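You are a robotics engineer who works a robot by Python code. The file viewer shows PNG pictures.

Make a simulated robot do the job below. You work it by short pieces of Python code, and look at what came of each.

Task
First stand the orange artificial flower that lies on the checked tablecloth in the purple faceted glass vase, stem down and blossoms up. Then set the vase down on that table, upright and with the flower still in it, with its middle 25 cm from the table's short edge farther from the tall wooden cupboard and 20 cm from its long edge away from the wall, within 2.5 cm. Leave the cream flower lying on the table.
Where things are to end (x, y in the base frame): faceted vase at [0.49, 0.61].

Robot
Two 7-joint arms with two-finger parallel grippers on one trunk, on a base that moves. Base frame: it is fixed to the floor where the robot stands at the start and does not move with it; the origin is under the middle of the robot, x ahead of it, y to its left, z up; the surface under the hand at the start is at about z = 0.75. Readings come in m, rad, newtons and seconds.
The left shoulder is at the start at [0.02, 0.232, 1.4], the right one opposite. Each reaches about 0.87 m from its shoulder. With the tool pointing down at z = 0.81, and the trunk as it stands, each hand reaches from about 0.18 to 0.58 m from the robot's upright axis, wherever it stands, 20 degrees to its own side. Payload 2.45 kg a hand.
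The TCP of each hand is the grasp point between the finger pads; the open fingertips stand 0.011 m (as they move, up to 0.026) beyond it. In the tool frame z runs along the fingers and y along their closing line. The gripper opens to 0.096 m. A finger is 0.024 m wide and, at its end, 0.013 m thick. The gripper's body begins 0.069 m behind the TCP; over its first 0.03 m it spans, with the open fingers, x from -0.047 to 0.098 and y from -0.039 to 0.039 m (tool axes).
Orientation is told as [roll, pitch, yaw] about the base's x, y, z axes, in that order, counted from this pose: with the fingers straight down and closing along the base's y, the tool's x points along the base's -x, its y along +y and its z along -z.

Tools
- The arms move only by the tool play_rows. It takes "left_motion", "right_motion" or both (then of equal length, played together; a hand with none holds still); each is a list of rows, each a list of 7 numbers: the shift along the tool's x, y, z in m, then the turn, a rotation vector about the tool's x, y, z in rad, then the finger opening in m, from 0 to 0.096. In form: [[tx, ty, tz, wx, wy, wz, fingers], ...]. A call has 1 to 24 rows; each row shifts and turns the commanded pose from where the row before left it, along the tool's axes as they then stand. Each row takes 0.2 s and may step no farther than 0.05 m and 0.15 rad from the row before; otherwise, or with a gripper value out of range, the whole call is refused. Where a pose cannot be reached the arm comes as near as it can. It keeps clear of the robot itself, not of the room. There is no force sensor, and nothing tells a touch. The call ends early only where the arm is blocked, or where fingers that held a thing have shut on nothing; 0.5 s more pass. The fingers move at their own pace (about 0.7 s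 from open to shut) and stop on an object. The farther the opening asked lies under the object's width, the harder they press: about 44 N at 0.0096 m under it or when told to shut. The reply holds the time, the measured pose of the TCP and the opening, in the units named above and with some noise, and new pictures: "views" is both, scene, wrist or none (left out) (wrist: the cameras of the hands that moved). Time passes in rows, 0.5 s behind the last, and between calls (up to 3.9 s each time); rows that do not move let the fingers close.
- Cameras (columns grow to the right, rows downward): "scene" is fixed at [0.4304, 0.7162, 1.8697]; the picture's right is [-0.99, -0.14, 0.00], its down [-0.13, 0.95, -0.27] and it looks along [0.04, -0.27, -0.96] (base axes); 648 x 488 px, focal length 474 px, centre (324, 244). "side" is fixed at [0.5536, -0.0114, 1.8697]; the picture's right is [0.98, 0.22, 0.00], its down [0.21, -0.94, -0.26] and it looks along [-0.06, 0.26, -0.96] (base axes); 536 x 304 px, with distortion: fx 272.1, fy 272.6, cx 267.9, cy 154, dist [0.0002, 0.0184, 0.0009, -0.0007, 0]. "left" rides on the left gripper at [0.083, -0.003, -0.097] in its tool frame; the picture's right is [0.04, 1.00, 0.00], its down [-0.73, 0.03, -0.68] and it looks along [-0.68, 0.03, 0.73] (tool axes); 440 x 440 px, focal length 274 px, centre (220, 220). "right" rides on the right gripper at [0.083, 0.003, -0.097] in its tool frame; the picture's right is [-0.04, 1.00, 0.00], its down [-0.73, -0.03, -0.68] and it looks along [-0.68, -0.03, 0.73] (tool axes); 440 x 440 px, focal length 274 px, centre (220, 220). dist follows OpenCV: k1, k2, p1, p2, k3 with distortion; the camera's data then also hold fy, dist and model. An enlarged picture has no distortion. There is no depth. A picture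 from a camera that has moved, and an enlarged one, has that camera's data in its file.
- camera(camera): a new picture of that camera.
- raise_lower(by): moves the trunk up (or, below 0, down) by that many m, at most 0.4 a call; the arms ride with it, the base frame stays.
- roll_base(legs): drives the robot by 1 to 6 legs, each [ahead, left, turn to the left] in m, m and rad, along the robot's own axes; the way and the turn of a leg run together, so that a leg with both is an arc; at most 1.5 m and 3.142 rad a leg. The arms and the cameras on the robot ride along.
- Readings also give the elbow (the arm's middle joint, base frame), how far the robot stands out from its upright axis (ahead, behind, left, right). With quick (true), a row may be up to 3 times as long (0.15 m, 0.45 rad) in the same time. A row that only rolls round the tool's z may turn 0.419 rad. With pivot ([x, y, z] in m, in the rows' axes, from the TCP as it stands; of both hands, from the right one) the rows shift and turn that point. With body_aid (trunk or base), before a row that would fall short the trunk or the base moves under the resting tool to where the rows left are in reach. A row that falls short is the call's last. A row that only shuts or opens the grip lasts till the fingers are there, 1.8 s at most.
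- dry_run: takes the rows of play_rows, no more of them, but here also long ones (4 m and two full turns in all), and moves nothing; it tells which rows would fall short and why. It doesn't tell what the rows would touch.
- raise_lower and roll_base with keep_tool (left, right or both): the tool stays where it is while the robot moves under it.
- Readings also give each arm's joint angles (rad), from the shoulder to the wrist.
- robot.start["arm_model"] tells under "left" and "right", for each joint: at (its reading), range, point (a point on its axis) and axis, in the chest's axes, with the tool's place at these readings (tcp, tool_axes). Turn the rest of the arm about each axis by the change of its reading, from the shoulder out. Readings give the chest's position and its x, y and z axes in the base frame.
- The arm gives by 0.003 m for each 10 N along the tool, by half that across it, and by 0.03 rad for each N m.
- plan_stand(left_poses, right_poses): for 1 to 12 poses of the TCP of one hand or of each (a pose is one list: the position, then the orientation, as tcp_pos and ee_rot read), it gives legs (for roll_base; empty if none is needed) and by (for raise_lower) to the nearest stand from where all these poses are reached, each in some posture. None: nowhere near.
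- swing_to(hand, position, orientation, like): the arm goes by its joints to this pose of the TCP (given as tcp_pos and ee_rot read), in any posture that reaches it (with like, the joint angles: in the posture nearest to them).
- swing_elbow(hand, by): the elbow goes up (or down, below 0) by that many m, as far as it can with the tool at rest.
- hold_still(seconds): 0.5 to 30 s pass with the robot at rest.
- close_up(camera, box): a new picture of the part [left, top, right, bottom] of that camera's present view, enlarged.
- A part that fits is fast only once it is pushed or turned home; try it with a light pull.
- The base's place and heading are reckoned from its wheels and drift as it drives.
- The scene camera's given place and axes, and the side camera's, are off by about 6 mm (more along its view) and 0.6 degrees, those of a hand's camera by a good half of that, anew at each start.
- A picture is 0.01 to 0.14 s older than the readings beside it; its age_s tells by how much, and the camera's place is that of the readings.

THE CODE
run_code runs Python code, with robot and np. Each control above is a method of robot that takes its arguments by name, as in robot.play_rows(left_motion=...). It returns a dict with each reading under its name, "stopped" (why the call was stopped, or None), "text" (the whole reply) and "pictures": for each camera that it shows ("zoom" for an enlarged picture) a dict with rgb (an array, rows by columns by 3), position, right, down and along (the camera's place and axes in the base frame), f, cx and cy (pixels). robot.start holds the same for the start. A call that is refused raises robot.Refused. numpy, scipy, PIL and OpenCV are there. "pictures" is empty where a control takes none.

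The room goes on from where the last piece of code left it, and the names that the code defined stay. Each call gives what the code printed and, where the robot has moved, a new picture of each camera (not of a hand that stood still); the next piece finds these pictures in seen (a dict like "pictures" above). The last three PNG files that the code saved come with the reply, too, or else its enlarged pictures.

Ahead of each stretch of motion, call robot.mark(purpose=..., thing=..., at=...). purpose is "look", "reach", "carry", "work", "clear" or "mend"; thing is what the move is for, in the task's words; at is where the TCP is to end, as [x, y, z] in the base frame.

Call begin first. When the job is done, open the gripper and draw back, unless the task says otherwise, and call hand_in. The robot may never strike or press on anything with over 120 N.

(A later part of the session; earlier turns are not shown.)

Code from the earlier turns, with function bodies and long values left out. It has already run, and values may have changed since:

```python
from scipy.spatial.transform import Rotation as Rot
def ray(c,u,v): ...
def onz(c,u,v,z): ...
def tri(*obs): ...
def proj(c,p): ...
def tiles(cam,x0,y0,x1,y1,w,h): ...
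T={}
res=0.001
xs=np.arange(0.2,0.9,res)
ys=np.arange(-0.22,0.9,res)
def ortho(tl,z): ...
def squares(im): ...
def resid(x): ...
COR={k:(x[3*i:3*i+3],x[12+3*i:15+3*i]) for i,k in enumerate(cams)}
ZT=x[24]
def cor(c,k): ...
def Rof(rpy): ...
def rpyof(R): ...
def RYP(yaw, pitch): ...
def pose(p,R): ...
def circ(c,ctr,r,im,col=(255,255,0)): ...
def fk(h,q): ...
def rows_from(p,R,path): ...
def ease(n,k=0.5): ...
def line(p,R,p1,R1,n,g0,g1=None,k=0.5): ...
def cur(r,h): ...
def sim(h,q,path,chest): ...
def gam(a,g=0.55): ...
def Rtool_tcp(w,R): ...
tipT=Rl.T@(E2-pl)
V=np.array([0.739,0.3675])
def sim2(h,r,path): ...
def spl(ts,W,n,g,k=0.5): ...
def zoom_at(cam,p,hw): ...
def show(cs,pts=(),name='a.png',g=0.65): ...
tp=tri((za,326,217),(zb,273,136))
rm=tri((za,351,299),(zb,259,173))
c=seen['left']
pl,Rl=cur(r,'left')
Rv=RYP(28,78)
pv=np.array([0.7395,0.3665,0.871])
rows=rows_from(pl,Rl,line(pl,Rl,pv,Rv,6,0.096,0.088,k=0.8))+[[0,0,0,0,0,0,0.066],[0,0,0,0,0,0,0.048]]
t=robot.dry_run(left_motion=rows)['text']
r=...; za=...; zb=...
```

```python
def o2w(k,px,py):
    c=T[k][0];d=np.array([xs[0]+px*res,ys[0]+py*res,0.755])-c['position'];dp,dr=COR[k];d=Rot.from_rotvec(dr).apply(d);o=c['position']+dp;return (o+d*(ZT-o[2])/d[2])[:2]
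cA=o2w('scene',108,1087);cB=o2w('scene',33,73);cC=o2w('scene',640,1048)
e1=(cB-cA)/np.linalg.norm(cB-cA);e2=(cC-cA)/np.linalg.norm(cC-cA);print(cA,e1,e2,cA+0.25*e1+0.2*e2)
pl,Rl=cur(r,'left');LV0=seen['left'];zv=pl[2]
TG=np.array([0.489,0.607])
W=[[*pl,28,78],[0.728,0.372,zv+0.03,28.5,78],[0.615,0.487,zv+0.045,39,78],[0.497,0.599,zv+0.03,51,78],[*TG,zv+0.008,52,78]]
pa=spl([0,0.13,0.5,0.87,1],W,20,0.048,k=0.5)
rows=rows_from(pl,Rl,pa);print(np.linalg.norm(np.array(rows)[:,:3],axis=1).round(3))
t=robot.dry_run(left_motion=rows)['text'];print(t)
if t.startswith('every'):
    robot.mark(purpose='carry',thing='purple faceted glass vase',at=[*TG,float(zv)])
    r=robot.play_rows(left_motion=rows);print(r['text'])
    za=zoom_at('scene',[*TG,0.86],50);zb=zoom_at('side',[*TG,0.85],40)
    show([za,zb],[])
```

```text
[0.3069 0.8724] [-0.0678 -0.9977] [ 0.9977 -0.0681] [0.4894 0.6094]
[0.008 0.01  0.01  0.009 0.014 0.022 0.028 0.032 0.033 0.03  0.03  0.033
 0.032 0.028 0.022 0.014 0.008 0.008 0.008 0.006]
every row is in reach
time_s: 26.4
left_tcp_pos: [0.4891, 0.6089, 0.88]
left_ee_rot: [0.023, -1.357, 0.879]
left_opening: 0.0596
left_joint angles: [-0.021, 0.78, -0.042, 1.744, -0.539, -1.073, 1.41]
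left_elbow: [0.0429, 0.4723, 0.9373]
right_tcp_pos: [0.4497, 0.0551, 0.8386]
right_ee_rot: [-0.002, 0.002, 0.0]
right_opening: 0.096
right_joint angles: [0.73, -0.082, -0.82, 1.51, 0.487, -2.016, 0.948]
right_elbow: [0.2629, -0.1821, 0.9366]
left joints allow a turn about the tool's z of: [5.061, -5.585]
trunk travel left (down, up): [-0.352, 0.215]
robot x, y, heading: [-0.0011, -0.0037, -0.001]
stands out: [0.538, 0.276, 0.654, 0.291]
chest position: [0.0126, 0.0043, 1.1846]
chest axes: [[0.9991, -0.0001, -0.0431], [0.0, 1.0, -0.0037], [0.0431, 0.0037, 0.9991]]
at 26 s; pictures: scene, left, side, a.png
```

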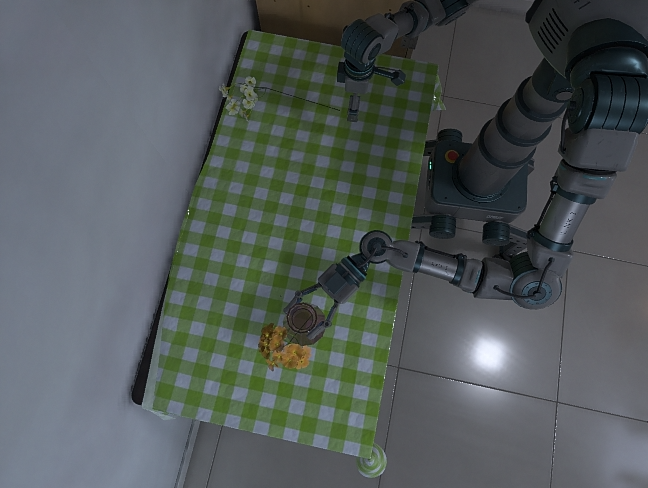

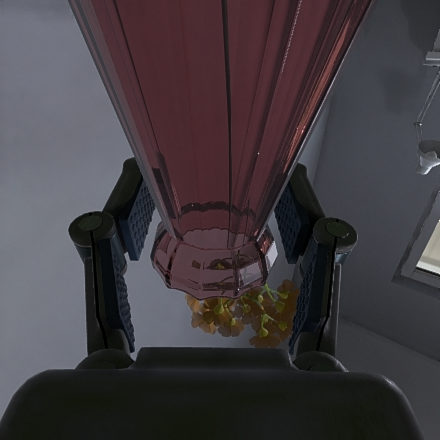

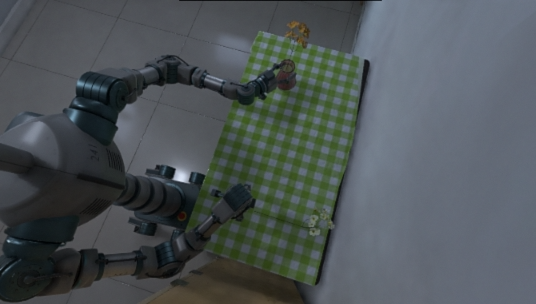

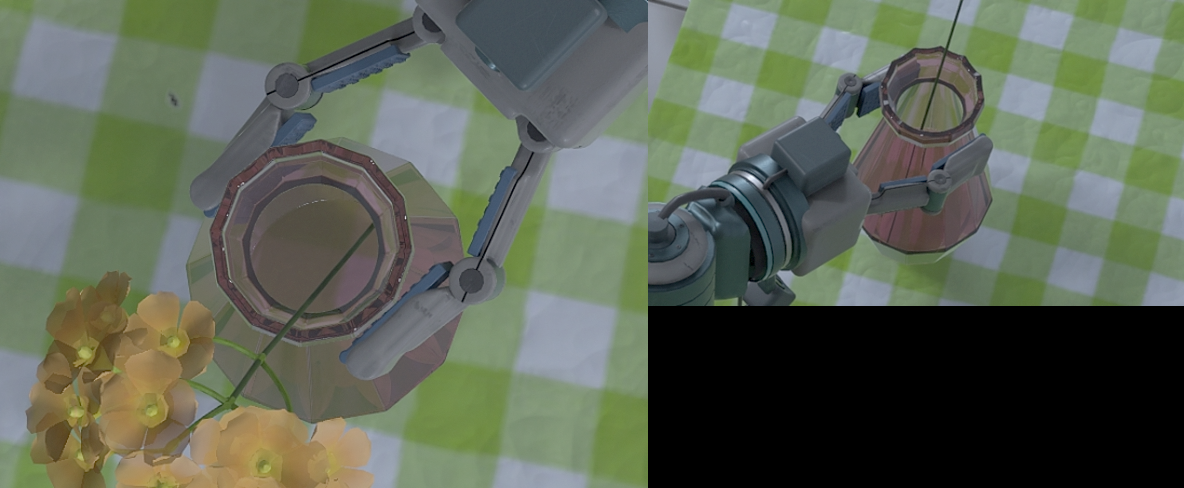

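```python
print('rim',tri((za,313,240),(zb,285,93)))
pl,Rl=cur(r,'left')
pd_=pl+[0,0,-0.0095]
rows=rows_from(pl,Rl,line(pl,Rl,pd_,Rl,3,0.048))+[[0,0,0,0,0,0,0.048]]
pb_=pd_-0.11*Rl[:,2]
back=[[0,0,0,0,0,0,0.07],[0,0,0,0,0,0,0.096]]+rows_from(pd_,Rl,line(pd_,Rl,pb_,Rl,6,0.096,k=0.7))
t=robot.dry_run(left_motion=rows+back)['text'];print(t)
if t.startswith('every'):
    r=robot.play_rows(left_motion=rows);print(r['stopped'],r['left_tcp_pos'],r['left_ee_rot'],r['left_opening'])
    if r['stopped'] is None and r['left_tcp_pos'][2]<0.8745:
        robot.mark(purpose='clear',thing='purple faceted glass vase',at=pb_.tolist())
        r=robot.play_rows(left_motion=back);print(r['text'])
    za=zoom_at('scene',[*TG,0.86],70);zb=zoom_at('side',[*TG,0.9],55)
    show([za,zb],[[0.49,0.61,0.901]])
```

```text
rim (array([0.4903, 0.6118, 0.9137]), [0.0004, 0.0004])
every row is in reach
None [0.4891, 0.6077, 0.8711] [0.019, -1.358, 0.882] 0.0596
time_s: 30.6
left_tcp_pos: [0.4231, 0.5241, 0.893]
left_ee_rot: [-0.003, -1.36, 0.91]
left_opening: 0.0961
left_joint angles: [-0.213, 0.719, -0.045, 2.089, -0.642, -1.307, 1.389]
left_elbow: [-0.0078, 0.4578, 0.9248]
right_tcp_pos: [0.4496, 0.055, 0.8387]
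right_ee_rot: [-0.002, 0.002, 0.0]
right_opening: 0.096
right_joint angles: [0.731, -0.084, -0.82, 1.504, 0.485, -2.014, 0.946]
right_elbow: [0.2602, -0.1821, 0.9348]
left joints allow a turn about the tool's z of: [5.061, -2.967]
trunk travel left (down, up): [-0.352, 0.215]
robot x, y, heading: [-0.0011, -0.0037, -0.001]
stands out: [0.502, 0.276, 0.571, 0.292]
chest position: [0.0112, 0.0035, 1.1834]
chest axes: [[0.9991, -0.0001, -0.0425], [0.0, 1.0, -0.0027], [0.0425, 0.0027, 0.9991]]
at 31 s; pictures: scene, left, side, a.png
```

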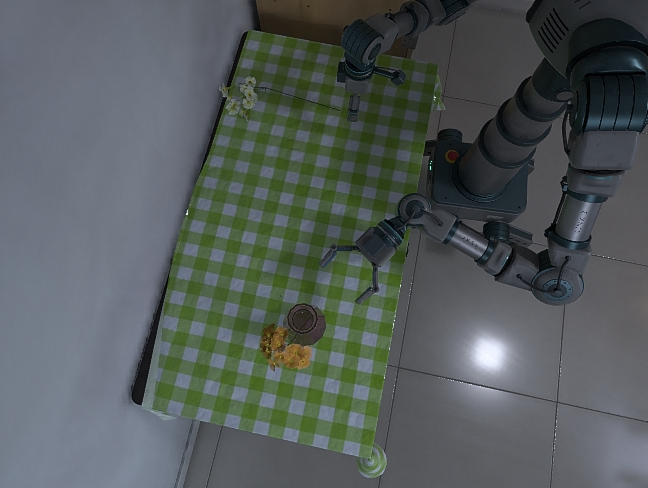

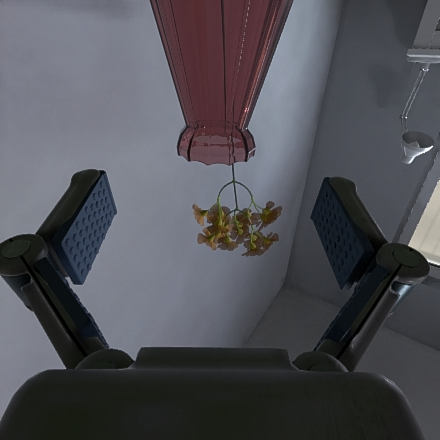

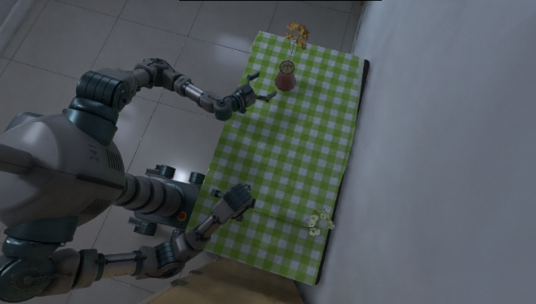

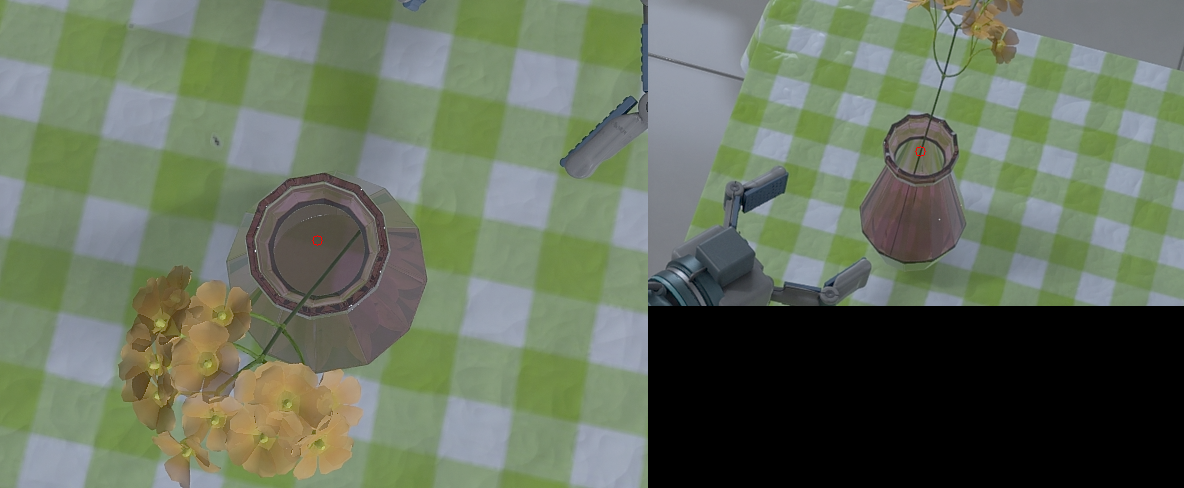

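```python
p,e=tri((za,317,244),(zb,273,147));print(p,e,(p[:2]-cA)@e1,(p[:2]-cA)@e2)
print('belly',tri((za,327,271),(zb,265,216)))
```

```text
[0.4897 0.6118 0.9045] [0.0002, 0.0002] 0.24763793224340844 0.20014662296848135
belly (array([0.4896, 0.612 , 0.7945]), [0.0001, 0.0001])
at 31 s; pictures: none, as the robot has not moved
```

Request:
hand_in()

```text
Handed in.
```

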